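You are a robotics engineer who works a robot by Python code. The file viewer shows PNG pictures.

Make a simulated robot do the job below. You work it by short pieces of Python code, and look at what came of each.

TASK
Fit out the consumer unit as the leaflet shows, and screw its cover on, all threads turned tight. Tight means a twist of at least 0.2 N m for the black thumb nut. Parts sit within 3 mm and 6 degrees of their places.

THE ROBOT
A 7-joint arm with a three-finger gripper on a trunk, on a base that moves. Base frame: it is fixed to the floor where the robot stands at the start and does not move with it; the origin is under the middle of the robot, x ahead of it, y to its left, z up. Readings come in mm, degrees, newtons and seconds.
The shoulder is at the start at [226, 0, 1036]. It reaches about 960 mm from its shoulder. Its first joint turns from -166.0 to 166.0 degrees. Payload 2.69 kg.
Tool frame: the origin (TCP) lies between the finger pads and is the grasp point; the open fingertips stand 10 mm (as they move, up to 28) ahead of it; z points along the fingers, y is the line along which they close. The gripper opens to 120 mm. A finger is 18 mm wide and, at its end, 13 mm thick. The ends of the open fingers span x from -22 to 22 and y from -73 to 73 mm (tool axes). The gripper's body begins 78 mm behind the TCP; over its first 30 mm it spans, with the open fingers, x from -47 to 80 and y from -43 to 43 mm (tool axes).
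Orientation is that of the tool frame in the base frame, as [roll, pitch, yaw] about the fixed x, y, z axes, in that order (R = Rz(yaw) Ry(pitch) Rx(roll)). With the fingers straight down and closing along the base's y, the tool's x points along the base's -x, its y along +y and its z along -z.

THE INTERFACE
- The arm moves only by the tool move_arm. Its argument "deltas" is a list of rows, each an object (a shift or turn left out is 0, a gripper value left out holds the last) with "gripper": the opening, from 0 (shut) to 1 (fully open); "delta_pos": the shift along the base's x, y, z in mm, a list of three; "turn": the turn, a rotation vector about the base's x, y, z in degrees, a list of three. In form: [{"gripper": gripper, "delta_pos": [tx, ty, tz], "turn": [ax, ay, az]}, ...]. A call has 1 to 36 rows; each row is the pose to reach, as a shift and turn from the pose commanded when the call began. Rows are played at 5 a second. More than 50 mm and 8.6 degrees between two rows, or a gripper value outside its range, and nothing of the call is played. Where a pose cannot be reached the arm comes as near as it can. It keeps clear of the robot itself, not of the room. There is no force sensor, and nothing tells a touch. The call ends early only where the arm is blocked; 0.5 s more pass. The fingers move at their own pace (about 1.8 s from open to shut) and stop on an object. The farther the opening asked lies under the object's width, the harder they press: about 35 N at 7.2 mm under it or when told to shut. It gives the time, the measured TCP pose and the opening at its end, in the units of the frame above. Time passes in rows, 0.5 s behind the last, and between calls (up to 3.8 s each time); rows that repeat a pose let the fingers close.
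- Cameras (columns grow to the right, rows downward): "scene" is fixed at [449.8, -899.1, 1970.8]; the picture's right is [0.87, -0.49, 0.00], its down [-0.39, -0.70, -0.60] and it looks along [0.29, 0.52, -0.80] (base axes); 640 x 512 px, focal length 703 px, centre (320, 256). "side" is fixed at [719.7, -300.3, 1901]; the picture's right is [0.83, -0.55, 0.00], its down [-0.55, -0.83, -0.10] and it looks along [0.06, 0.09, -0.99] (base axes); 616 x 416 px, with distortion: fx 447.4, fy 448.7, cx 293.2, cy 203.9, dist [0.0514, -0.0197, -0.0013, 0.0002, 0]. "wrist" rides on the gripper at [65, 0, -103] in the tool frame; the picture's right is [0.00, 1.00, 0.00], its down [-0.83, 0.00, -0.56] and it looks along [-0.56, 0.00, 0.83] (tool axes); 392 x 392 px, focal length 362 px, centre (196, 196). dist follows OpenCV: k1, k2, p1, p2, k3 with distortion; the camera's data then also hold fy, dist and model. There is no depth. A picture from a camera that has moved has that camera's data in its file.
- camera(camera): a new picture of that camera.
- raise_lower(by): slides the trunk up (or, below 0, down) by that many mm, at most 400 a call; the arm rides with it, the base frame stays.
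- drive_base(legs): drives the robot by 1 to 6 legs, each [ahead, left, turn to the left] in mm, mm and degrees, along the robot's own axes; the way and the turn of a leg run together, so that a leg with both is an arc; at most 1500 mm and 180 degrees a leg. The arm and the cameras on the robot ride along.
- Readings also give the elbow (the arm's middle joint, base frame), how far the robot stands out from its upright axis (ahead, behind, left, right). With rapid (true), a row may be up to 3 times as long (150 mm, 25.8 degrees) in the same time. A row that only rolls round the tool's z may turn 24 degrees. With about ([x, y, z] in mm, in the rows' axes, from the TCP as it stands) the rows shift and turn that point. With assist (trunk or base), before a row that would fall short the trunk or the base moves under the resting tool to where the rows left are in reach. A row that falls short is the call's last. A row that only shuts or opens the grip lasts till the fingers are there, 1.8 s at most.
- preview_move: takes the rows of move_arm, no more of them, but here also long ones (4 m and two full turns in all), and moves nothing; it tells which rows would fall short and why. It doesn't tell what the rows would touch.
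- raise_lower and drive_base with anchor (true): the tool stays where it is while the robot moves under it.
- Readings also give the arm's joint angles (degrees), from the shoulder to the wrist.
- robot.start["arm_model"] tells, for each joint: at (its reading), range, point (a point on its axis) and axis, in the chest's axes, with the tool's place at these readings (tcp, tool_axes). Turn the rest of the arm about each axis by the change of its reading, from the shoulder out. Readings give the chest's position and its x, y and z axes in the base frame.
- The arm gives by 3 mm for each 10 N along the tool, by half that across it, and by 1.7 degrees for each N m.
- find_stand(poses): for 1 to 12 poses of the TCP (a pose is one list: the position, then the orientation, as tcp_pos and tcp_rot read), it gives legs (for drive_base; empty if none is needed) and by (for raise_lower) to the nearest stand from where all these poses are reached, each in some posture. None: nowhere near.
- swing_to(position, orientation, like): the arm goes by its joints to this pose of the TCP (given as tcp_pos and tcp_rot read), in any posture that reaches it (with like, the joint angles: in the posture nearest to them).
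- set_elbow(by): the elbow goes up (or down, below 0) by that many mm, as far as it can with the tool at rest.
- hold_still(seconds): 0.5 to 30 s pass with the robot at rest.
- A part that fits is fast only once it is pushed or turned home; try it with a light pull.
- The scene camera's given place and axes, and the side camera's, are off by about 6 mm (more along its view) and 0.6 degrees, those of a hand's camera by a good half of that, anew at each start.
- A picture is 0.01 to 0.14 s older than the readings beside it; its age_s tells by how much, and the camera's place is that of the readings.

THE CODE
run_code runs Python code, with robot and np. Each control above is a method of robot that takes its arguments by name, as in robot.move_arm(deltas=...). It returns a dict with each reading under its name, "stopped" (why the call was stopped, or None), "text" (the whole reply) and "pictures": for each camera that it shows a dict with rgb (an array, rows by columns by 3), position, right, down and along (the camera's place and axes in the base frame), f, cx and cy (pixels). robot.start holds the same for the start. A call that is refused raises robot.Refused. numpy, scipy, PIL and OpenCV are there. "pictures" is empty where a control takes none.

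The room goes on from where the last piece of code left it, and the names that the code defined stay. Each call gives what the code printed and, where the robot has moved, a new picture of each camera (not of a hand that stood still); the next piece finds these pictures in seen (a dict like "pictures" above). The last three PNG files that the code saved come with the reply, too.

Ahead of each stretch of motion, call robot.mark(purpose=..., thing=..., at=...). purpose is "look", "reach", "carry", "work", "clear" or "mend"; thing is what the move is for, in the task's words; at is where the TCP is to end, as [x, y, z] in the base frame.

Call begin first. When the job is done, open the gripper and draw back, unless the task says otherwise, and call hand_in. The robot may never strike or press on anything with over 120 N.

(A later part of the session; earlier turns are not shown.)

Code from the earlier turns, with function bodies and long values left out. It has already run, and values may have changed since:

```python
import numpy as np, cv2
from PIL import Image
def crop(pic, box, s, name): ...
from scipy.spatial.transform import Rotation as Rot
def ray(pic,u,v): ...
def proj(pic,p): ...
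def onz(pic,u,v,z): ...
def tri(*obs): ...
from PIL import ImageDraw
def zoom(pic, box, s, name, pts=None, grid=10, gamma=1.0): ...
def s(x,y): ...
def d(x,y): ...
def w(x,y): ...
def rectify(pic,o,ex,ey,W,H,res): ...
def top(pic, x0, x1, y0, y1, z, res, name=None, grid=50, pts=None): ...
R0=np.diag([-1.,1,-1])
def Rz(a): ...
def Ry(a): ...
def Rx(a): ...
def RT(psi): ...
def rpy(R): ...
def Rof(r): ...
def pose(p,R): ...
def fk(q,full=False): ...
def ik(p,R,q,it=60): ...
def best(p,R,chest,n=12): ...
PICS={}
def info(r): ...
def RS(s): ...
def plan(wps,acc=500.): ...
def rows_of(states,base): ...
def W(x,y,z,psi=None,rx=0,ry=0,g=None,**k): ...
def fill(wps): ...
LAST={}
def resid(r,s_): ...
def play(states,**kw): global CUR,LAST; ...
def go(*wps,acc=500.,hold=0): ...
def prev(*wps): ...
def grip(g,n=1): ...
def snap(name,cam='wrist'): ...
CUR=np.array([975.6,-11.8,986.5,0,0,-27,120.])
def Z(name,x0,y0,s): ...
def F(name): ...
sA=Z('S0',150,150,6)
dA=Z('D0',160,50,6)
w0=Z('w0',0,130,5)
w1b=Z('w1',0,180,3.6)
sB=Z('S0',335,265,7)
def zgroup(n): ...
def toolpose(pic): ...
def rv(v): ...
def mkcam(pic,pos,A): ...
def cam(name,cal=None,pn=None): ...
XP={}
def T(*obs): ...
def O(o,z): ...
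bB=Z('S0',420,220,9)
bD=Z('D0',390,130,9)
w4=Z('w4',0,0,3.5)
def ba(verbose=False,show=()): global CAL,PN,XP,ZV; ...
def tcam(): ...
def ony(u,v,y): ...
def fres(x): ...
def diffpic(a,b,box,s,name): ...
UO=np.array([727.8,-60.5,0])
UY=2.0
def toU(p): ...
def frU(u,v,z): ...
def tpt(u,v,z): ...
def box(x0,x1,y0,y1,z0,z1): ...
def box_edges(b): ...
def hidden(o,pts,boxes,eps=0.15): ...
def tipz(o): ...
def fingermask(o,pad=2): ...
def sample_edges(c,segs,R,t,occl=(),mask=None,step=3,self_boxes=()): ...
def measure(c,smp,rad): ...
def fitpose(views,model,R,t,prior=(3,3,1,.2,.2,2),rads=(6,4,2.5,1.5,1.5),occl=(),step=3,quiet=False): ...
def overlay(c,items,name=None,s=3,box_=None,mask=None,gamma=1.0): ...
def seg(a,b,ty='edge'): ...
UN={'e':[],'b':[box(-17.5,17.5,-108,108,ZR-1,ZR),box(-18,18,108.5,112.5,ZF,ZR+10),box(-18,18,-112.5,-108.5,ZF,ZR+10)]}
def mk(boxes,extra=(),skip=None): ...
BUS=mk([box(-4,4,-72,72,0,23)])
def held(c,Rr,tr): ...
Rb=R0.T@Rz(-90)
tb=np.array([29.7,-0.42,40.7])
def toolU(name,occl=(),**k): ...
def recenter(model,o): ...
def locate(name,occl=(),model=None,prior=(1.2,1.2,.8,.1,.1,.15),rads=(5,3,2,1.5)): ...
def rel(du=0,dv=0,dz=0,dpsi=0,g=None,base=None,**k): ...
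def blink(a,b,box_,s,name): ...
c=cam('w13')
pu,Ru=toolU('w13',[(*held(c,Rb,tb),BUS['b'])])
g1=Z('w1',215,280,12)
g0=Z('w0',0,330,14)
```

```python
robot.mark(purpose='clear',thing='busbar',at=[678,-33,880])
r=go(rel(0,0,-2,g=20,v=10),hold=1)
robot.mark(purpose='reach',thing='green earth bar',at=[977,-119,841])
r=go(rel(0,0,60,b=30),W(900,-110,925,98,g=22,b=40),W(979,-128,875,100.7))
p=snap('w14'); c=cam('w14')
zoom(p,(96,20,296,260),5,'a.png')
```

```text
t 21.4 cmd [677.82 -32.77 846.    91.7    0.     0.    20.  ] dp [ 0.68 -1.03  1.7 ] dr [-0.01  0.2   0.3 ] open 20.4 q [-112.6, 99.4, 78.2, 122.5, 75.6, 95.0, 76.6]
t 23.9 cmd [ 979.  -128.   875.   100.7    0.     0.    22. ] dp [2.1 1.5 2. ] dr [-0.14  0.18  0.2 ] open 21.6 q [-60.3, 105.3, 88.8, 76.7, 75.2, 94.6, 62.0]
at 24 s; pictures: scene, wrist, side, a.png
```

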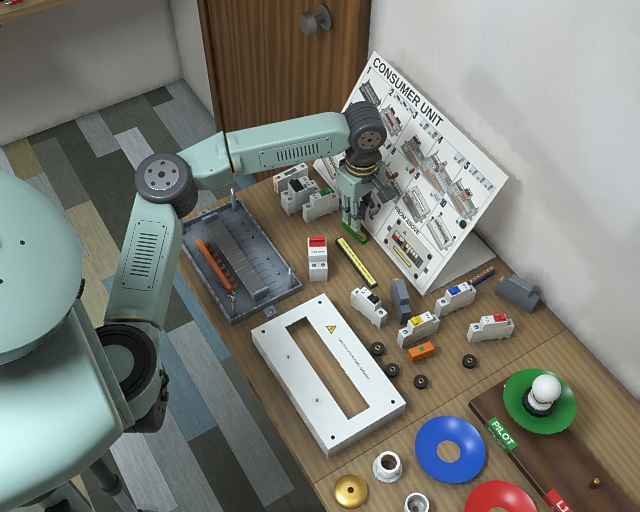

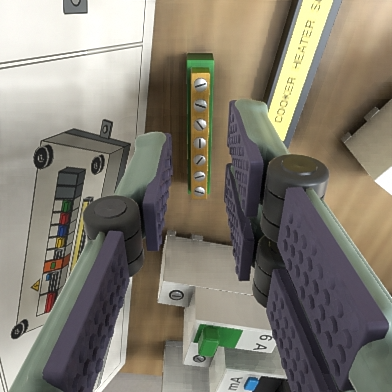

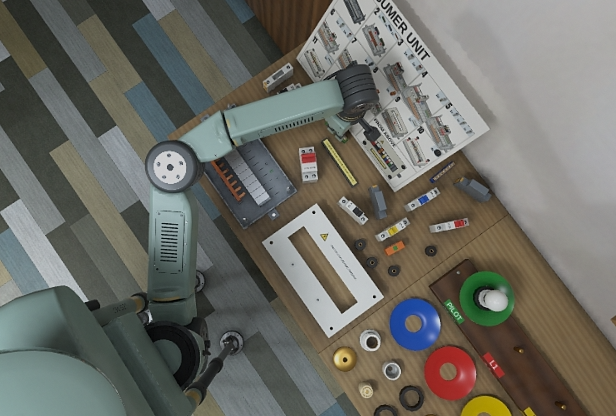

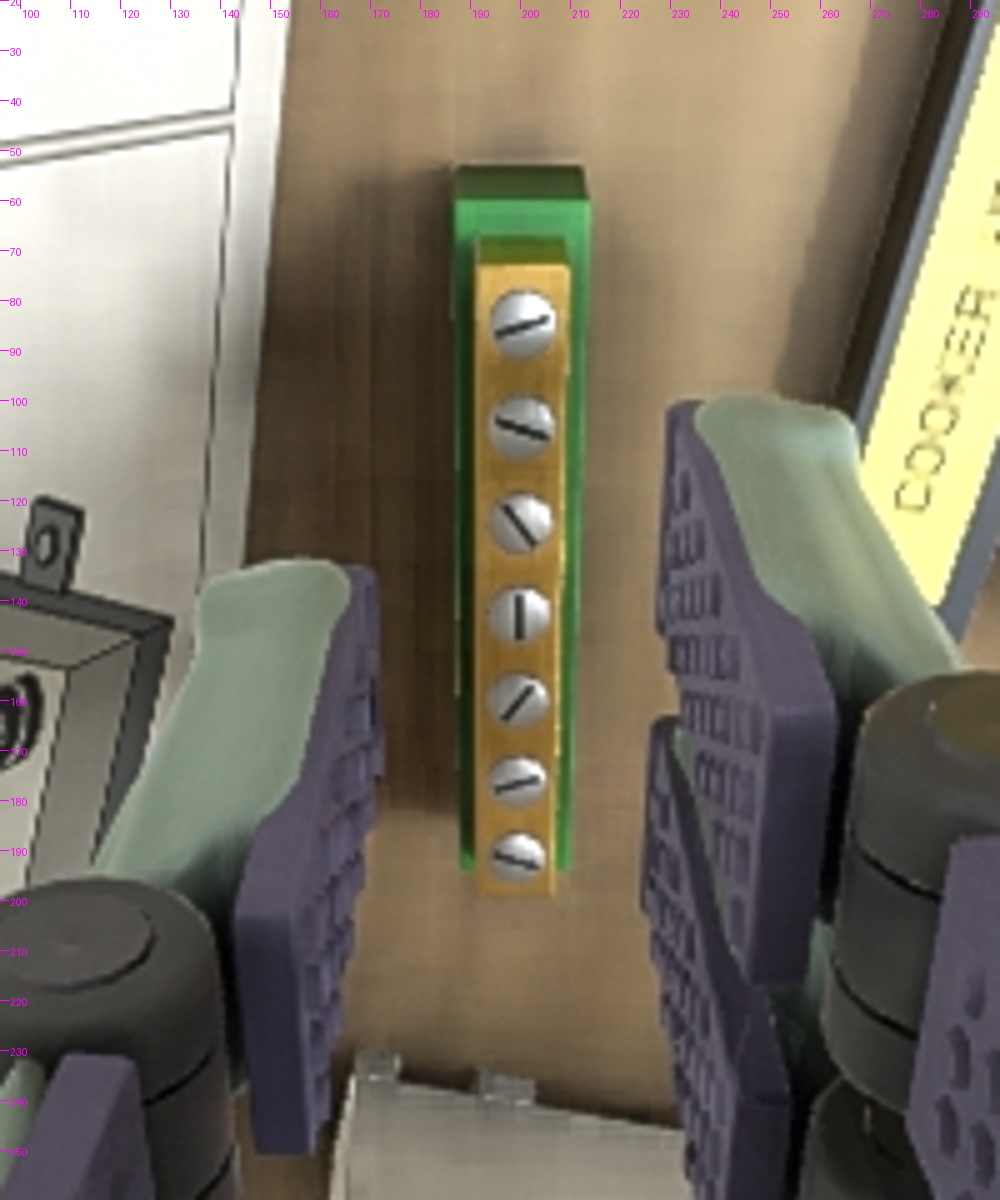

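```python
z14=Z('w14',96,20,5)
print('screws',T(z14(523,323),g1(297,412),g0(190,490)),T(z14(518,859),g1(870,347),g0(650,437)))
print('base top',T(z14(591,200),g1(197,308),g0(140,395)),T(z14(571,868),g1(925,218),g0(715,345)))
print('base bot',T(z14(584,165),g1(193,198),g0(186,292)))
print('brass top',T(z14(570,265),g1(240,398),g0(145,478)),T(z14(554,895),g1(922,316),g0(703,422)))
for q,z in [((454,200),813),((591,200),813),((460,868),813),((571,868),813),((474,265),821),((570,265),821),((479,895),821),((554,895),821),((474,238),813),((456,165),801),((584,165),801)]: print(O(z14(*q),z))
TB=mk([box(-6,6,-35,35,0,12),box(-4,4,-32,32,12,20)])
c=cam('w14'); m=fingermask(21.6)
Rg,tg=fitpose([(c,m)],TB,Rz(10.7),[978,-119.5,801],prior=(3,3,.5,.05,.05,2))
print(tg,rpy(Rg),c['p'])
overlay(c,[(TB,Rg,tg)],'a.png',s=6,box_=(150,40,250,210),mask=m)
```

```text
screws (array([ 983. , -146. ,  822.9]), [0.1, 0.2, 0.2]) (array([973. , -92.6, 822.9]), [0.3, 0.5, 0.4])
base top (array([ 978.9, -154.7,  813.9]), [0.2, 0.2, 0.3]) (array([966.1, -86.7, 814.7]), [0.5, 0.8, 1.2])
base bot (array([ 978.8, -154.5,  800.9]), [0.4, 0.4, 0.3])
brass top (array([ 980.5, -151.1,  822.9]), [0.4, 0.4, 0.6]) (array([969.3, -87.5, 822.3]), [1.4, 1.1, 2.0])
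[ 990.4 -152.4  813. ]
[ 978.6 -154.7  813. ]
[977.4 -83.7 813. ]
[965.5 -86.  813. ]
[ 988.  -149.3  821. ]
[ 980.  -150.9  821. ]
[975.6 -85.9 821. ]
[967.9 -87.4 821. ]
[ 988.1 -149.5  813. ]
[ 990.5 -152.7  801. ]
[ 978.8 -155.   801. ]
fit dx [ 0.23  0.43  0.04  0.   -0.01 -0.1 ] sd [0.04 0.12 0.39 0.05 0.05 0.09] n 256 inl 203 med 0.19
[ 978.23 -119.07  801.04] [-0.   -0.01 10.6 ] [ 979.83 -126.12  876.17]
at 24 s; pictures: a.png
```

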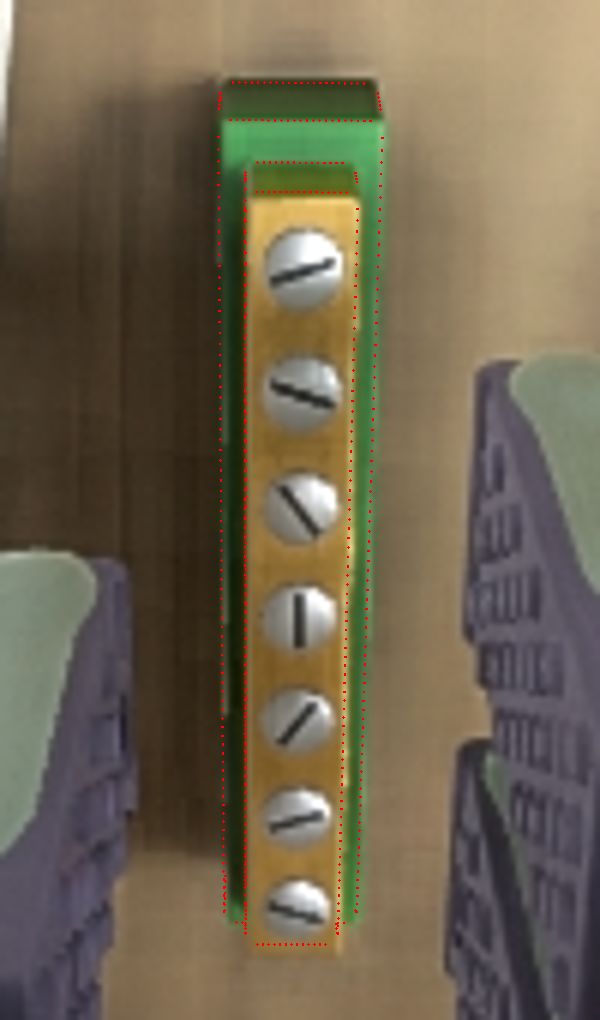

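```python
TB=mk([box(-6,6,-35,35,0,13),box(-4,4,-32,32,13,22)])
def toward(c,p,psi=None,g=None,dz=0,**k):
    """waypoint that moves the tool from its pose in picture c to p"""
    d_=np.array(p,float)-c['p']; ps=CUR[3]
    if psi is not None:
        now=Rot.from_matrix((Rx(CUR[4])@Ry(CUR[5])).T@c['R']@R0.T).as_euler('ZYX',degrees=True)[0]
        ps=CUR[3]+((psi-now+180)%360-180)
    return W(CUR[0]+d_[0],CUR[1]+d_[1],CUR[2]+d_[2]+dz,ps,CUR[4],CUR[5],g,**k)
r=go(toward(c,[978.2,-119.1,841.2],100.6,20,dz=14,b=10),toward(c,[978.2,-119.1,841.2],100.6,v=60))
p=snap('w15'); c=cam('w15'); m=fingermask(p['open'])
Rg,tg=fitpose([(c,m)],TB,Rg,tg,prior=(2,2,.7,.05,.05,1))
print('bar in tool',c['R'].T@(tg-c['p']),rpy(c['R'].T@Rg))
overlay(c,[(TB,Rg,tg)],'a.png',s=4,box_=(120,0,280,280),mask=m)
```

```text
t 25.0 cmd [ 977.37 -120.98  840.03  100.35    0.      0.     20.  ] dp [-0.47  0.68  0.87] dr [-0.1  -0.02  0.05] open 20.0 q [-61.6, 102.8, 90.6, 78.9, 77.2, 91.9, 62.1]
fit dx [-0.45  0.15 -0.44 -0.01  0.    0.23] sd [0.03 0.09 0.25 0.05 0.05 0.07] n 267 inl 227 med 0.24
bar in tool [-0.25 -1.13 40.47] [-179.94   -0.    -90.24]
at 25 s; pictures: scene, wrist, side, a.png
```

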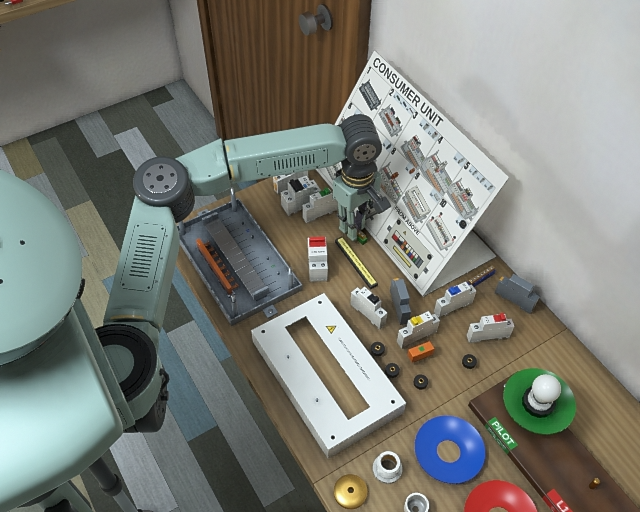

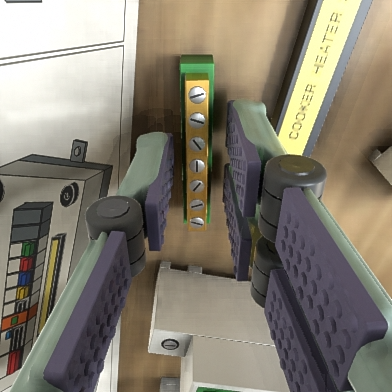

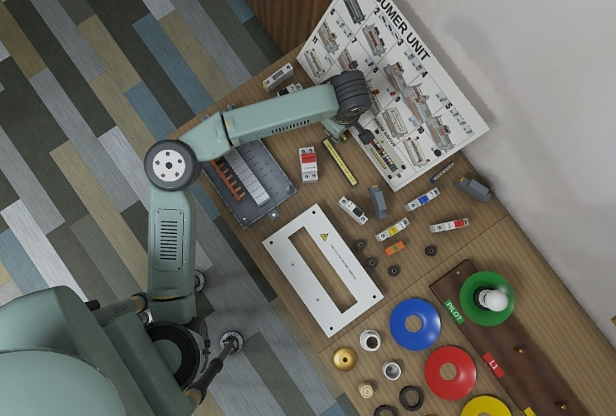

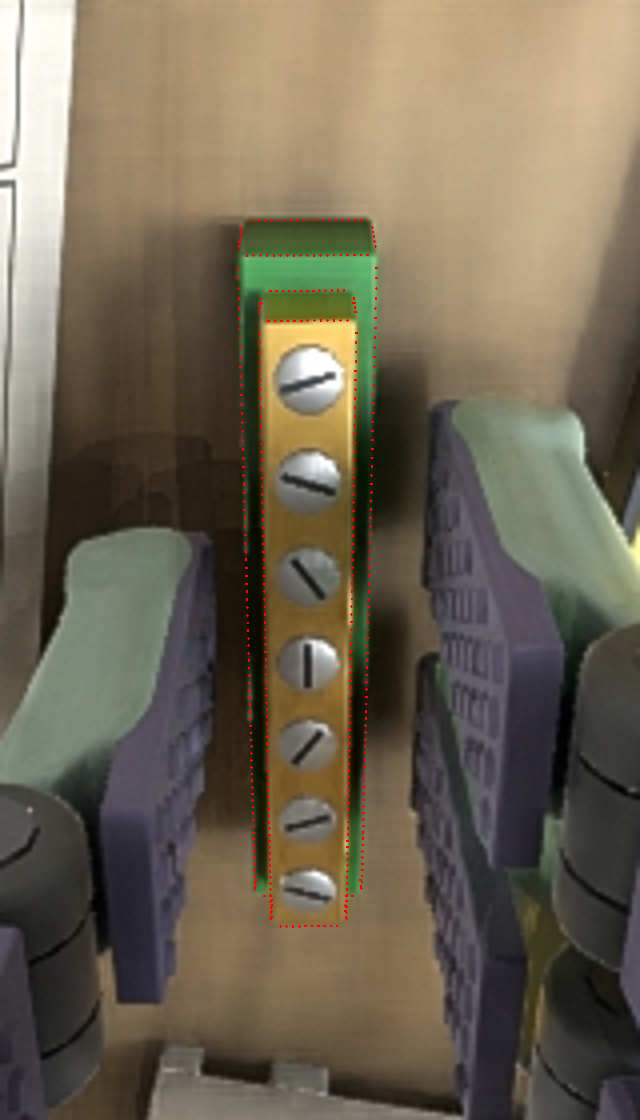

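```python
r=grip(0)
OFF=np.array([1.0,1.2,2.0])
tgt=frU(58.2,-55,858)-OFF
robot.mark(purpose='carry',thing='green earth bar',at=list(frU(58.5,-55,845.5)))
r=go(W(CUR[0]-3,CUR[1],928,b=35),W(tgt[0],tgt[1],928,91.8,b=35),W(*tgt,v=120))
p=snap('w16'); c=cam('w16'); m=fingermask(p['open'])
def inhand(name,model,Rr,tr,prior=(1.5,1,1.5,1,1,1),rads=(5,3,2,1.5,1.5),pad=1):
    p=PICS[name]; c=tcam(); c['rgb']=p['rgb']
    R,t=fitpose([(c,fingermask(p['open'],pad))],model,Rr,tr,prior,rads)
    print('in hand',t,Rot.from_matrix(R@Rr.T).as_rotvec(degrees=True)); return R,t
Rh,th=inhand('w16',TB,Rb,[-0.25,-0.4,40.5],prior=(.7,1,.5,.5,.5,.5))
def report(name,model,Rh,th,occl=(),unit=None):
    c=cam(name)
    pu,Ru=toolU(name,[(*held(c,Rh,th),model['b'])]+list(occl),model=unit)
    e=Rot.from_matrix(Ru@Rh).as_euler('ZYX',degrees=True)
    print('PART in unit',pu+Ru@th,'yaw,ry,rx',e); return pu+Ru@th,e
q,e=report('w16',TB,Rh,th)
overlay(c,[(UN,Rz(UY),UO),(TB,*held(c,Rh,th))],'a.png',mask=m)
```

```text
t 25.9 cmd [ 977.37 -120.98  840.03  100.35    0.      0.      0.  ] dp [-0.57  0.88  0.87] dr [-0.1  -0.02  0.05] open 8.0 q [-61.6, 102.8, 90.6, 78.9, 77.2, 91.9, 62.1]
t 28.4 cmd [ 786.88 -114.64  856.     91.8     0.      0.      0.  ] dp [-1.08 -0.66  0.9 ] dr [0.19 0.21 0.2 ] open 8.0 q [-91.9, 104.4, 81.0, 116.7, 73.2, 91.6, 61.8]
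fit dx [ 0.7  -0.07 -0.08  0.23  0.34  0.14] sd [0.13 0.14 0.28 0.34 0.23 0.18] n 117 inl 101 med 0.23
in hand [ 0.45 -0.47 40.42] [0.23 0.34 0.14]
fit dx [ 0.05  0.06  0.56 -0.04  0.   -0.02] sd [0.11 0.1  0.16 0.08 0.1  0.1 ] n 109 inl 90 med 0.09
tool in unit [ 55.69 -56.92 855.29] psi,ry,rx [90.16 -0.23  0.21] | reading [ 55.74 -56.86 855.85]
PART in unit [ 56.02 -57.2  814.86] yaw,ry,rx [ 0.02 -0.02 -0.11]
at 28 s; pictures: scene, wrist, side, a.png
```

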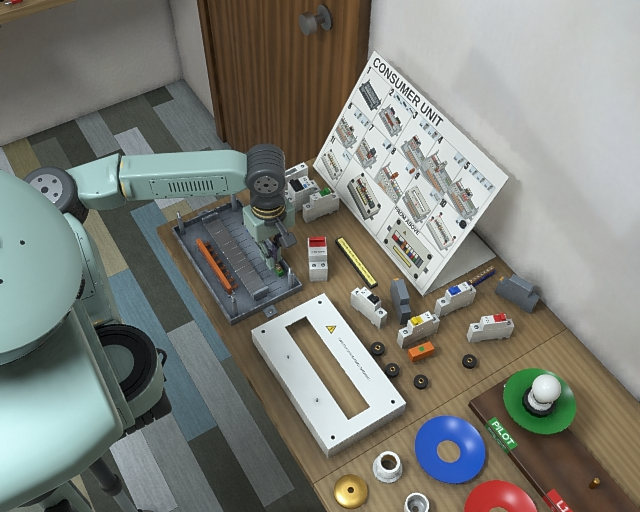

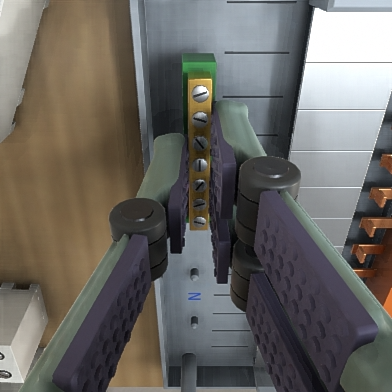

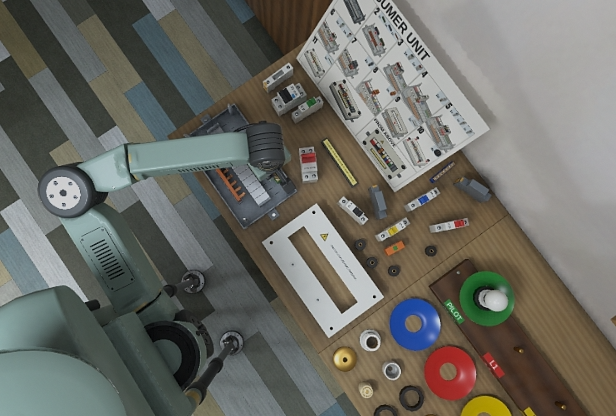

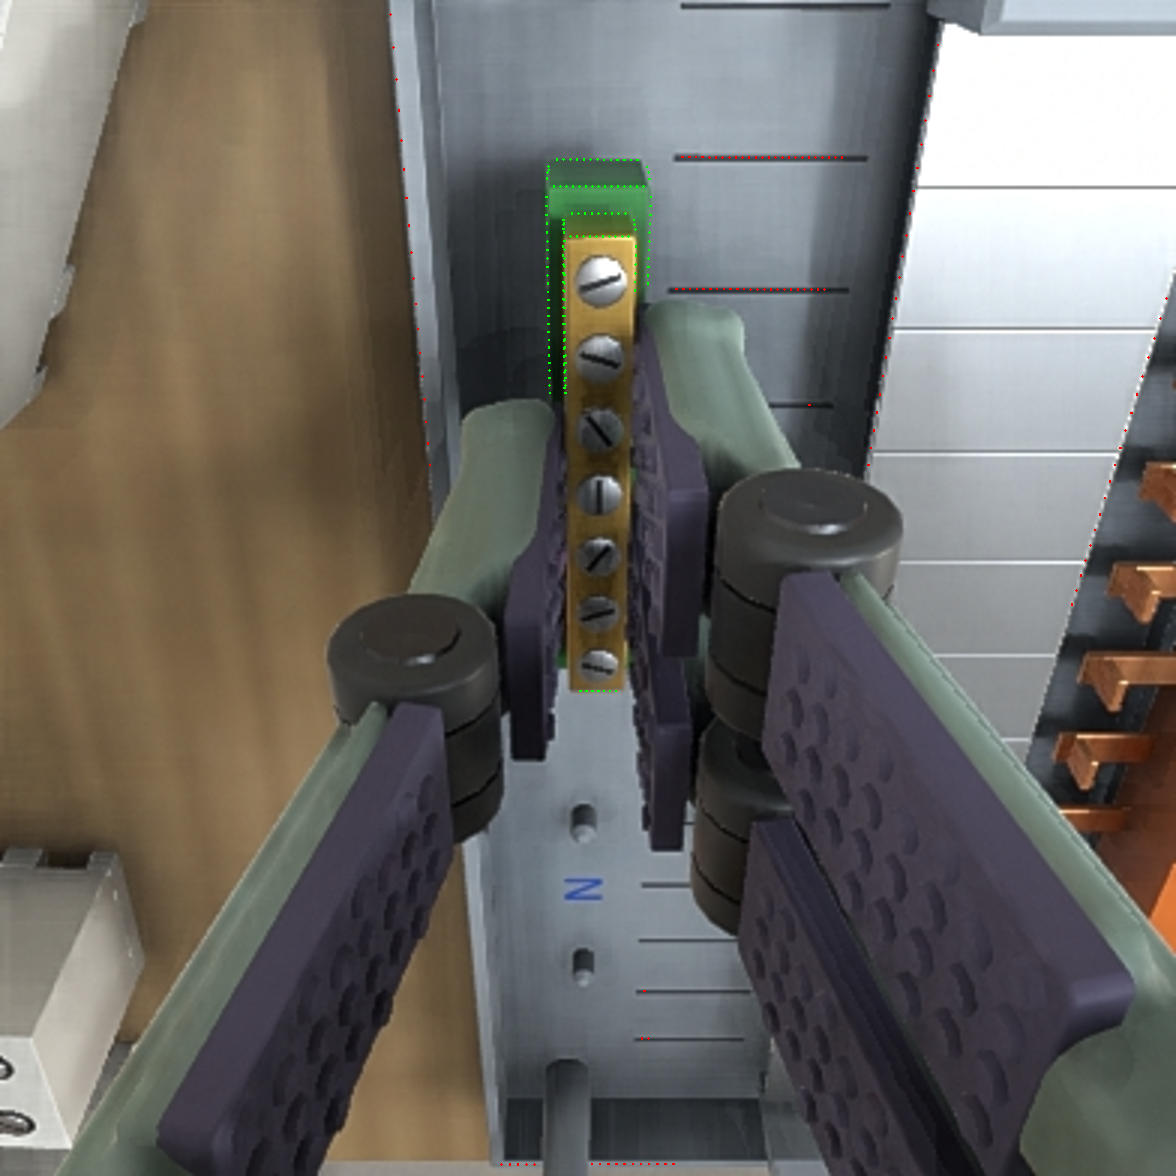

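```python
for X,Y in [(585,834),(585,981)]: print(toU(O(('w16',X/3,Y/3),809.5)))
r=go(rel(2.6,2.2,-4,0,v=20))
p=snap('w17'); q,e=report('w17',TB,Rh,th)
```

```text
[ 57.3   33.52 809.5 ]
[ 57.19  78.95 809.5 ]
t 29.1 cmd [ 789.41 -112.35  852.     91.8     0.      0.      0.  ] dp [-1.71 -0.25 -0.4 ] dr [0.09 0.2  0.2 ] open 8.0 q [-91.6, 104.1, 81.6, 116.1, 73.7, 91.5, 62.2]
fit dx [ 0.24  0.37  0.14 -0.01 -0.01 -0.02] sd [0.11 0.12 0.18 0.1  0.1  0.1 ] n 91 inl 84 med 0.15
tool in unit [ 58.34 -54.48 851.75] psi,ry,rx [90.21 -0.14  0.19] | reading [ 58.59 -54.12 851.89]
PART in unit [ 58.68 -54.83 811.33] yaw,ry,rx [ 0.07 -0.04 -0.19]
at 29 s; pictures: scene, wrist, side
```

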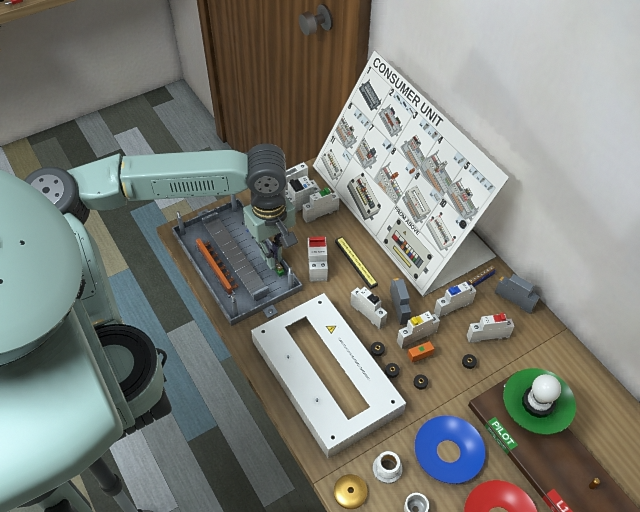

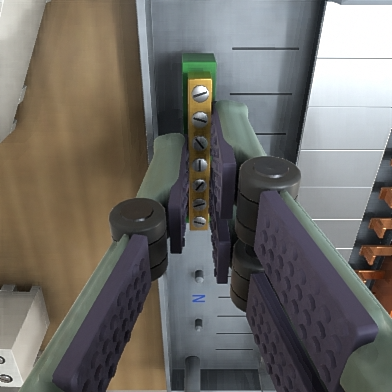

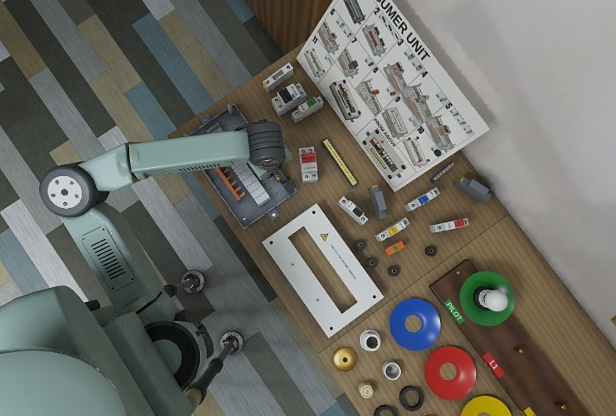

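```python
robot.mark(purpose='work',thing='green earth bar',at=list(frU(58.2,-55,845.5)))
r=go(rel(-0.6,-0.1,-2,v=15,b=1),rel(-0.6,-0.1,-14,v=15))
p=snap('w18'); R2,t2=inhand('w18',TB,Rh,th,prior=(.7,1,.7,.7,.7,.5)); q,e=report('w18',TB,R2,t2)
```

```text
t 30.3 cmd [ 788.81 -112.47  838.     91.8     0.      0.      0.  ] dp [-0.21 -0.63  7.7 ] dr [0.09 0.4  0.3 ] open 8.0 q [-91.4, 103.5, 82.5, 116.3, 74.4, 91.1, 62.1]
fit dx [ 0.06 -0.33 -0.07  0.53  0.11  0.26] sd [0.13 0.14 0.28 0.37 0.24 0.17] n 123 inl 104 med 0.15
in hand [ 0.51 -0.8  40.35] [0.53 0.11 0.26]
fit dx [ 1.05  0.11  0.44 -0.03 -0.03 -0.05] sd [0.1  0.1  0.16 0.08 0.1  0.1 ] n 80 inl 79 med 0.12
tool in unit [ 57.42 -54.6  844.92] psi,ry,rx [90.22 -0.14  0.42] | reading [ 58.47 -54.52 845.36]
PART in unit [ 57.92 -55.01 804.57] yaw,ry,rx [-0.19 -0.34 -0.31]
at 30 s; pictures: scene, wrist, side
```

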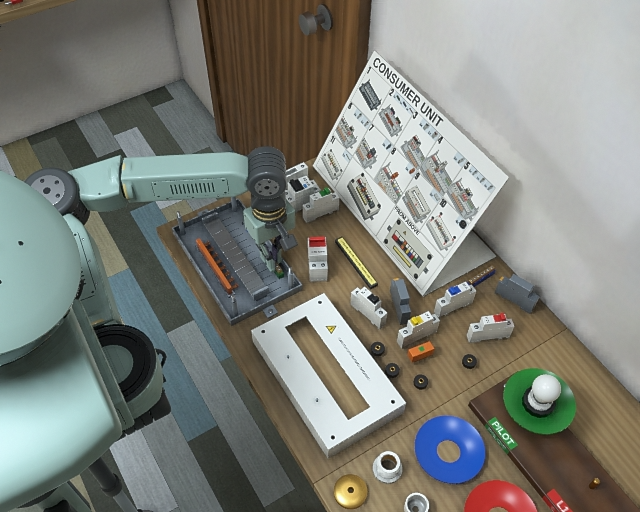

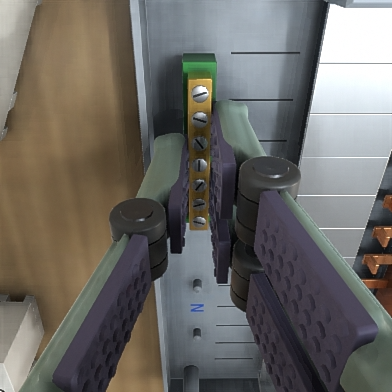

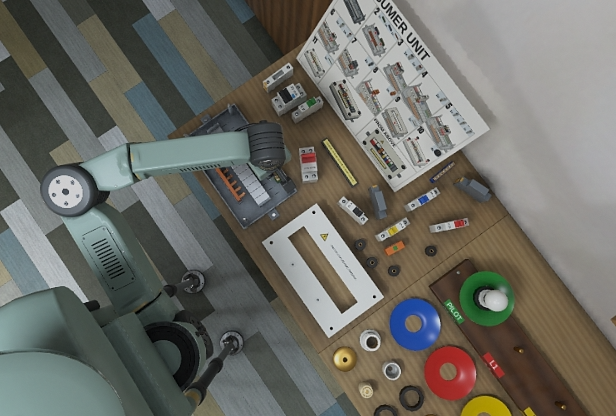

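```python
r=go(rel(0,0,10.7,v=30))
p=snap('w19'); q,e=report('w19',TB,R2,t2)
PICS['S1']=robot.camera(camera='scene')['pictures']['scene']; PICS['D1']=robot.camera(camera='side')['pictures']['side']
def cyl(r,z0,z1,n=16,ax=2,c=(0,0,0)):
    E=[]
    for z in (z0,z1):
        for k in range(n):
            a,b=2*np.pi*k/n,2*np.pi*(k+1)/n
            P1=np.roll([r*np.cos(a),r*np.sin(a),z],ax-2)+c; P2=np.roll([r*np.cos(b),r*np.sin(b),z],ax-2)+c
            E.append(seg(P1,P2))
    return E
def wire(c,items,box_,s,name=None):
    im=Image.fromarray(c['rgb']).crop(box_); im=im.resize((int(im.width*s),int(im.height*s)),Image.BICUBIC); dr=ImageDraw.Draw(im)
    for i,(E,R,t) in enumerate(items):
        for a,b,_ in E:
            uv=(proj(c,[R@a+t,R@b+t])-box_[:2])*s; dr.line([tuple(uv[0]),tuple(uv[1])],fill=[(255,0,0),(0,255,0),(255,0,255),(0,255,255)][i%4])
    if name: im.save(name)
    return im
HE=box_edges(box(-33,33,-40,40,-135,-78))+cyl(42,-170,-135)+box_edges(box(52,80,-14,14,-125,-95))+box_edges(box(-47,-33,-15,15,-150,-100))
c=cam('w19')
def j6frame(r):
    _,_,ax,pp=fk(np.array(r['joint angles']),True); return ax[5]
a6=j6frame(LAST)
def j6E(p,R,a6):
    z=-R[:,2]; return (cyl(45,-55,55),np.stack([np.cross(z,a6),z,a6],1)*[1,1,1],p+235*z)
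wire(cam('S1'),[(HE,c['R'],c['p']),j6E(c['p'],c['R'],a6)],(210,120,330,290),7,'a.png')
wire(cam('D1'),[(HE,c['R'],c['p']),j6E(c['p'],c['R'],a6)],(220,100,320,210),9,'b.png')
c=cam('w0')
wire(cam('S0'),[(HE,c['R'],c['p']),j6E(c['p'],c['R'],j6frame(robot.start))],(0,0,130,200),6,'c.png')
```

```text
t 30.9 cmd [ 788.81 -112.47  848.7    91.8     0.      0.      0.  ] dp [-0.21 -0.53 -3.  ] dr [-0.01  0.4   0.3 ] open 8.0 q [-91.7, 103.6, 82.2, 116.4, 74.1, 91.1, 62.2]
fit dx [ 1.09  0.12  0.52 -0.02 -0.03 -0.05] sd [0.1  0.1  0.16 0.08 0.1  0.1 ] n 80 inl 78 med 0.12
tool in unit [ 57.42 -54.52 844.85] psi,ry,rx [90.22 -0.04  0.42] | reading [ 58.52 -54.44 845.37]
PART in unit [ 57.93 -55.   804.49] yaw,ry,rx [-0.19 -0.34 -0.4 ]
at 31 s; pictures: scene, wrist, side, a.png, b.png, c.png
```

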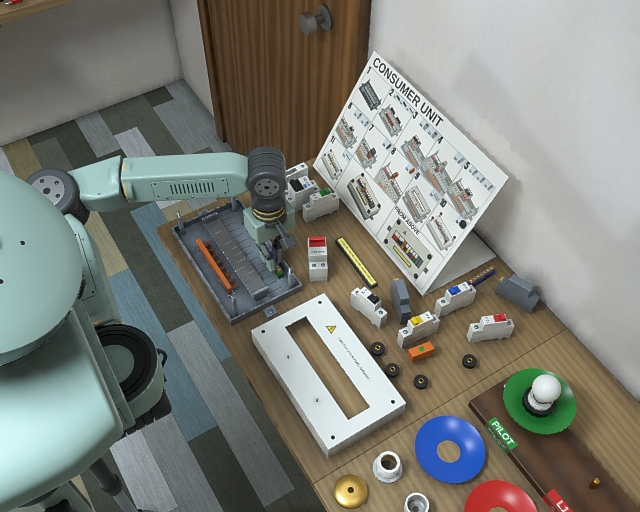

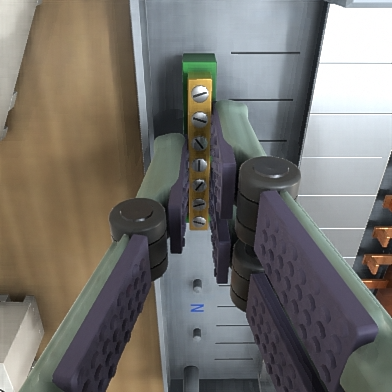

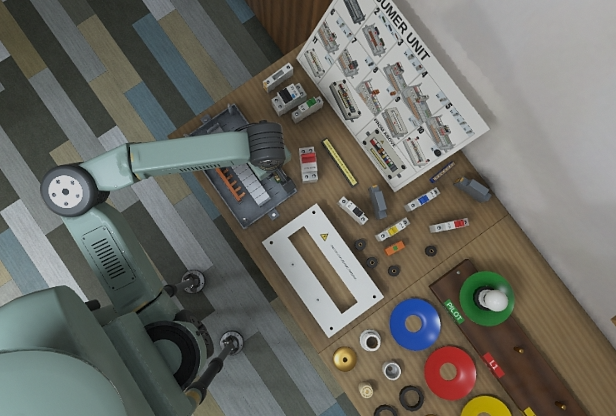

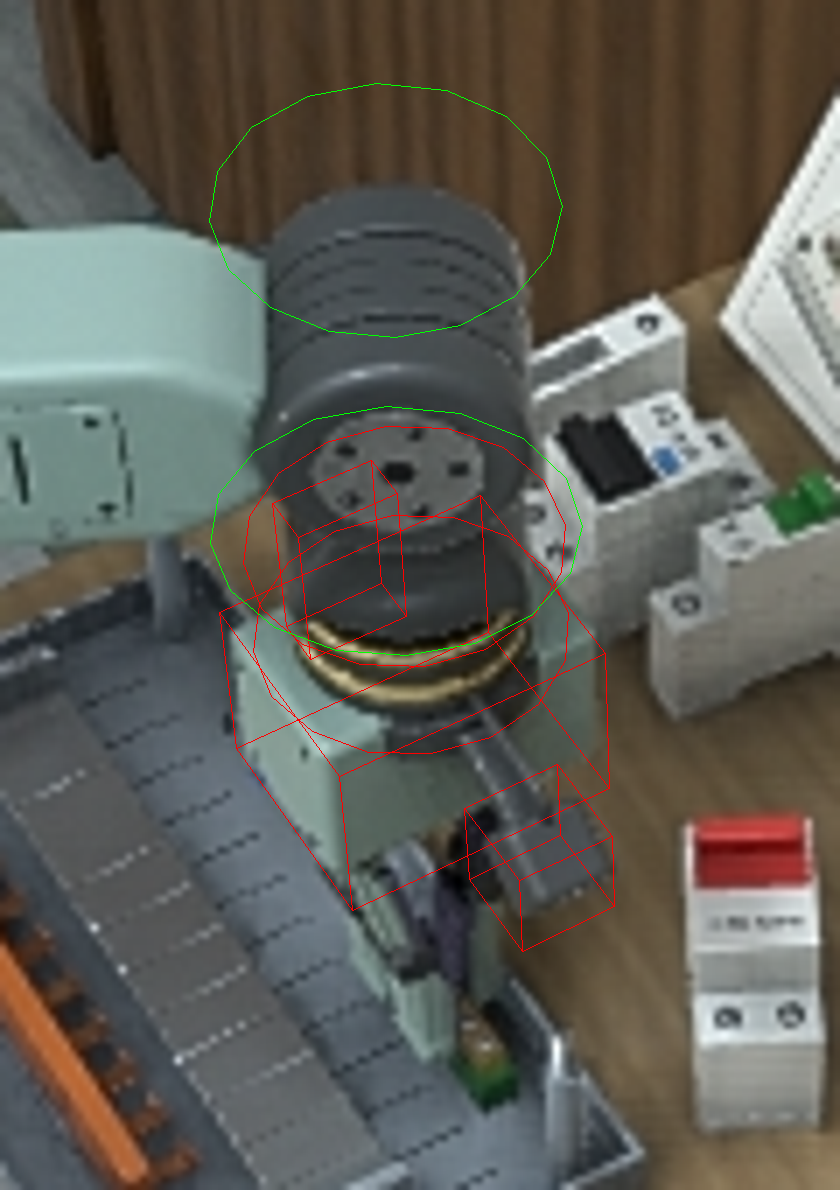

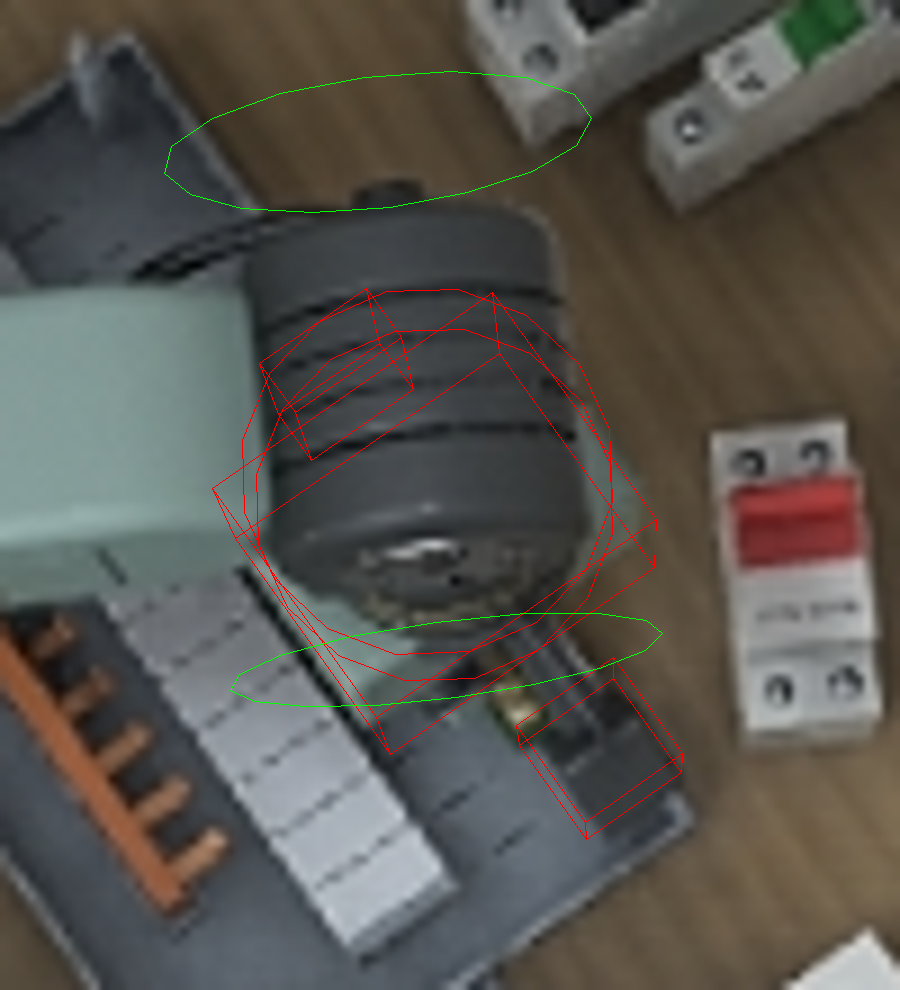

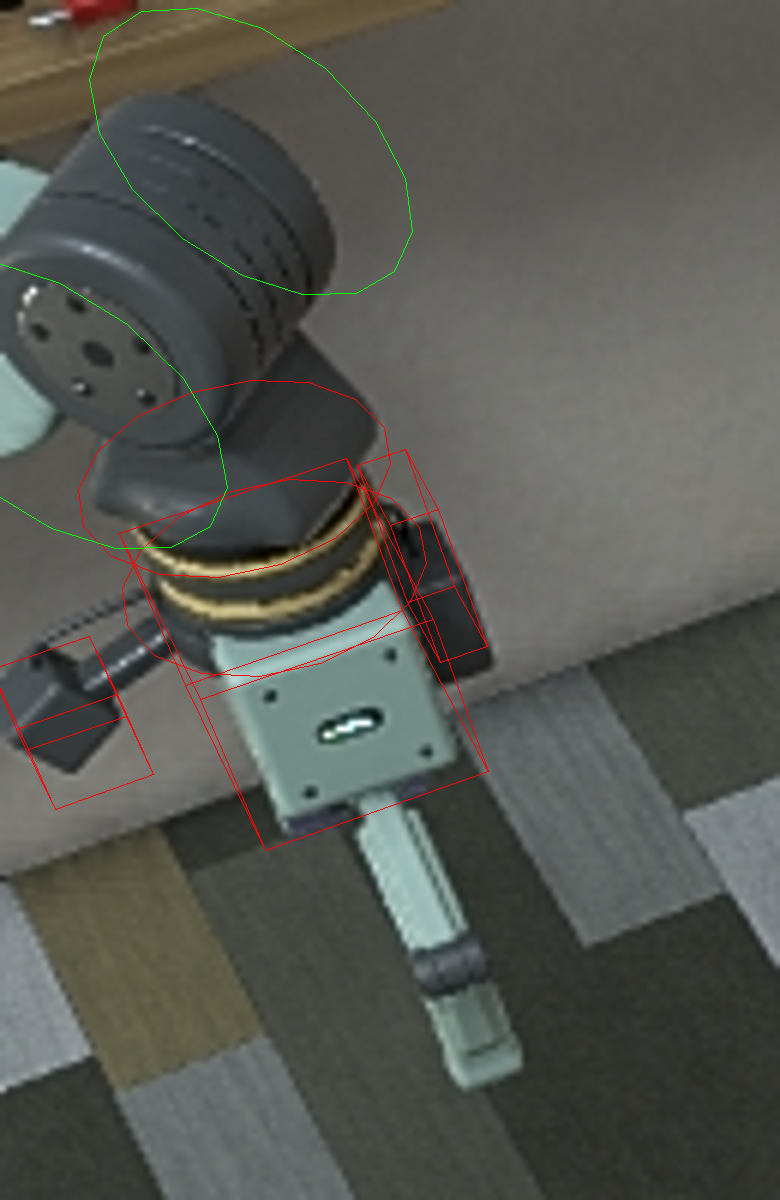

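```python
print('green shoulder',T(w4(180,390),w1b(1268,358),w0(323,1090)),T(w4(190,502),w1b(1327,358),w0(388,1090)))
print('green bottom',T(w4(262,302),w1b(1217,255),w0(360,962)),T(w4(269,402),w1b(1280,255),w0(419,962)))
print('green nose base',O(w4(50,378),844),O(w4(67,493),844))
print('green nose top',T(w1b(1272,464),w0(313,1207),sA(975,300)),T(w1b(1340,464),w0(374,1207),sA(960,272)))
print('main shoulder',T(w1b(768,158),sA(958,712)),T(w1b(702,257),sA(1067,708)),T(w1b(1042,267),dA(834,588)))
print('main nose',T(w1b(836,245),sA(953,635)),T(w1b(764,337),sA(1062,632)))
print('black nose',T(w1b(341,362),sB(161,186)),T(w1b(368,409),sB(207,152)),T(w1b(172,393),sB(280,291)))
print('black shoulder',T(w1b(426,289),sB(110,191)),T(w1b(141,340),sB(322,365)),'toggle',T(w1b(212,447),sB(292,237)))
print('blue bar',T(bB(456,548),bD(402,438)),T(bB(650,428),bD(570,302)))
print('leaf',XP['leafBR'],XP['leafTR'],XP['leafBL'],O(bB(690,326),802))
print('blank2',T(bB(805,535),bD(714,493)),T(bB(845,483),bD(748,442)),T(bB(990,640),bD(853,588)),T(bB(1030,593),bD(893,538)),T(bB(677,648),bD(573,488)))
zoom(PICS['w15'],(120,240,300,392),6,'a.png')
zoom(PICS['w16'],(0,0,70,160),7,'b.png')
zoom(PICS['w5'],(0,110,110,340),5,'c.png')
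```

```text
green shoulder (array([904.6, -44.5, 843.7]), [0.7, 0.5, 1.1]) (array([906.1, -26.9, 842.4]), [0.7, 0.9, 1.4])
green bottom (array([904. , -45. , 802.9]), [0.1, 0.1, 0.1]) (array([904. , -27.1, 803. ]), [0.5, 0.6, 0.2])
green nose base [921.7 -45.4 844. ] [922.5 -27.9 844. ]
green nose top (array([921.5, -44.5, 866.7]), [3.2, 2.7, 1.7]) (array([923.4, -27.7, 865.3]), [2.0, 2.6, 0.7])
main shoulder (array([ 836. , -180.9,  844.2]), [0.6, 0.6]) (array([ 868.5, -196.7,  843.3]), [0.5, 0.5]) (array([ 871.7, -109.5,  842.8]), [0.5, 0.5])
main nose (array([ 842.6, -166.5,  866.6]), [0.1, 0.1]) (array([ 875.1, -181.7,  864.1]), [0.1, 0.1])
black nose (array([ 882.9, -285.6,  864.8]), [0.0, 0.0]) (array([ 900.2, -281.7,  864.2]), [0.3, 0.3]) (array([ 893.3, -329.7,  864.8]), [0.5, 0.5])
black shoulder (array([ 878.4, -268.1,  843.6]), [0.3, 0.3]) (array([ 897.8, -345.4,  844. ]), [0.6, 0.6]) toggle (array([ 903.2, -319.9,  872.4]), [1.5, 1.5])
blue bar (array([1108.6, -351.1,  821.2]), [0.2, 0.2]) (array([1167.9, -345.6,  819.4]), [0.2, 0.2])
leaf [1013.54 -326.29  804.  ] [1163.98 -320.28 1064.05] [998.19  94.26 806.06] [1204.7 -318.6  802. ]
blank2 (array([1151.9, -405.2,  863. ]), [0.1, 0.1]) (array([1166.8, -399.2,  864.3]), [0.3, 0.3]) (array([1168.3, -445.4,  862.2]), [0.7, 0.7]) (array([1184. , -440.3,  862.2]), [0.3, 0.3]) (array([1145.4, -388.8,  803.2]), [0.1, 0.1])
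at 31 s; pictures: a.png, b.png, c.png
```

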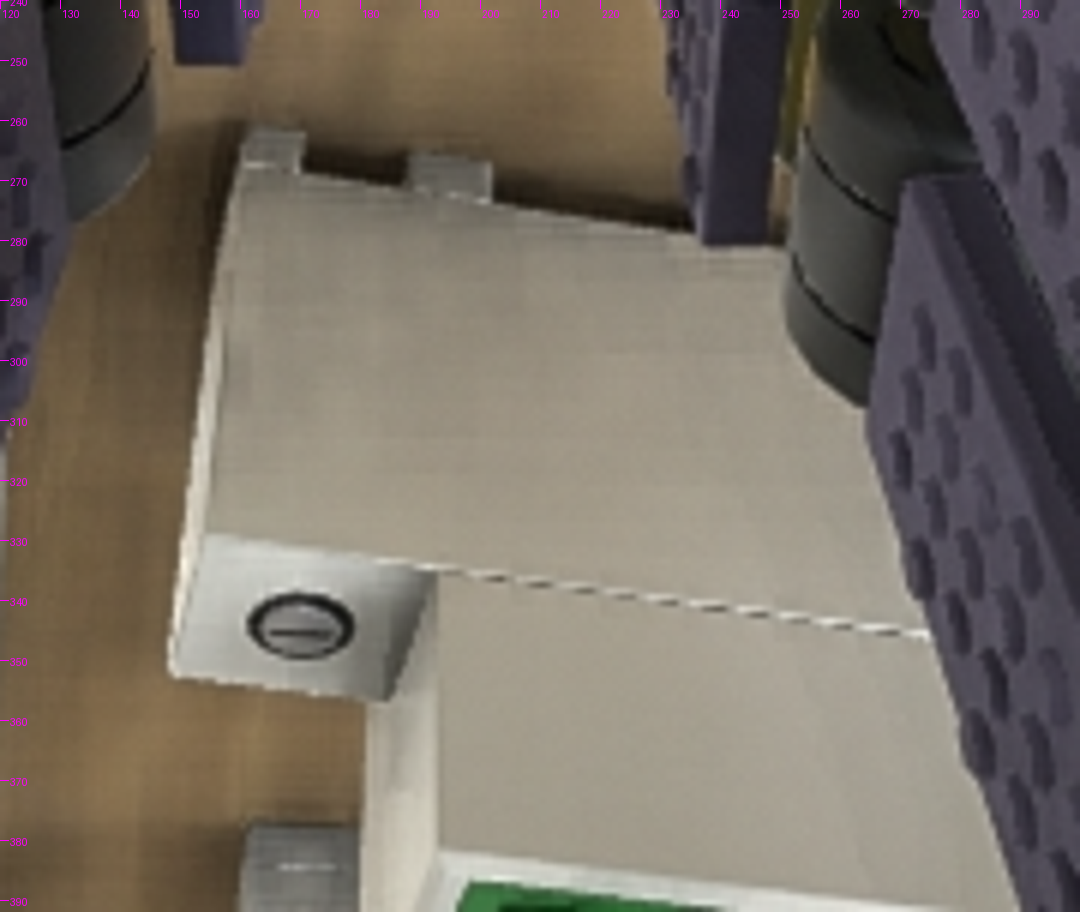

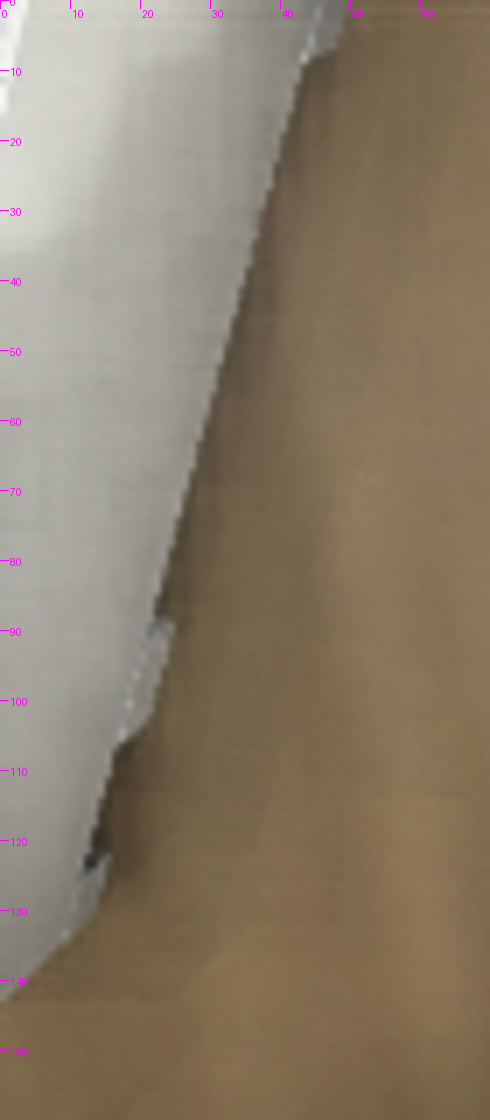

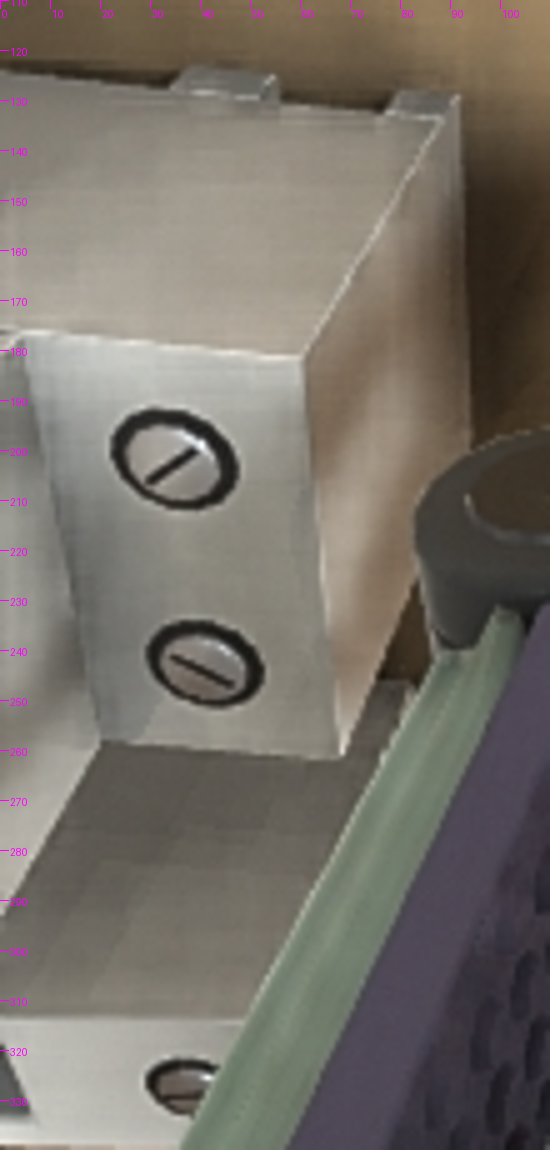

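```python
def module(w,nose=True,toggle=True):
    h=w/2; bx=[box(-40,40,-h,h,4,43)]
    E=[e for e in box_edges(bx[0]) if not (e[0][2]==43 and e[1][2]==43 and e[0][0]!=e[1][0] and nose)]
    if nose:
        nb=box(-22.5,22.5,-h,h,43,64); bx.append(nb)
        E+=[e for e in box_edges(nb) if not (e[0][2]==43 and e[1][2]==43 and e[0][0]!=e[1][0])]
        for sg in(-1,1): E+=[seg((-40,sg*h,43),(-22.5,sg*h,43)),seg((22.5,sg*h,43),(40,sg*h,43))]
    E=[e for e in E if not (e[0][2]==4 and e[1][2]==4)]
    for sg in(-1,1): E+=[seg((-17,sg*h,4),(17,sg*h,4)),seg((sg*40,-h,0),(sg*40,h,0))]
    bx+=[box(-40,-35,-h,h,0,4),box(35,40,-h,h,0,4)]
    if toggle: bx+=[box(-21,0,-h+1.5,h-1.5,64,66),box(-20,-10,-h+2,h-2,64,72)]
    return {'e':E,'b':bx}
M1=module(17.7);M2=module(35.7);MB=module(17.7,toggle=False);MS=module(17.7,False,False)
PARTS={'main':[M2,(870.2,-153),-116.6],'rcd':[M2,(920,9),-2.5],'spd':[MS,(928.2,69.8),3.5],'green':[M1,(943.4,-37.5),178],'black':[M1,(895.8,-304.3),103.4],
'yellow':[M1,(951,-394),-3],'blue':[M1,(1051,-374.5),-3],'red':[M1,(1069,-461),157],'blank1':[MB,(951,-313),-108],'blank2':[MB,(1167.8,-422.5),-67.6],'nbar':[TB,(1138.2,-348.3),95.3]}
OBJ={k:[v[0],Rz(v[2]),np.array([*v[1],801.])] for k,v in PARTS.items()}
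def others(k): return [(R,t,m['b']) for n,(m,R,t) in OBJ.items() if n!=k]
def yaw(R): return float(np.degrees(np.arctan2(R[1,0],R[0,0])))
fm=fingermask(120)
for k in OBJ:
    m,R,t=OBJ[k]
    R,t=fitpose([(cam('S0'),None),(cam('D0'),None),(cam('w0'),fm),(cam('w1'),fm)],m,R,t,prior=(3,3,.3,.01,.01,3),rads=(2.5,2,1.5,1.2),occl=others(k),step=2,quiet=True)
    OBJ[k]=[m,R,t]; print(k,t,round(yaw(R),1))
overlay(cam('S0'),list(OBJ.values()),'a.png',s=5,box_=(265,155,555,350))
overlay(cam('w1'),list(OBJ.values()),'b.png',s=3.6,box_=(0,180,392,392),mask=fm)
```

```text
main [ 869.37 -153.74  800.99] -116.1
rcd [920.62   8.71 801.  ] -1.9
spd [928.73  69.93 801.09] 3.7
green [944.45 -37.35 800.84] 178.2
black [ 896.62 -305.71  800.77] 103.5
yellow [ 951.51 -395.72  800.98] -2.5
blue [1051.68 -376.01  800.98] -2.7
red [1070.29 -462.7   800.9 ] 158.8
blank1 [ 951.04 -313.4   800.99] -106.2
blank2 [1166.25 -422.78  800.9 ] -67.7
nbar [1137.81 -349.26  800.94] 95.1
at 31 s; pictures: a.png, b.png
```

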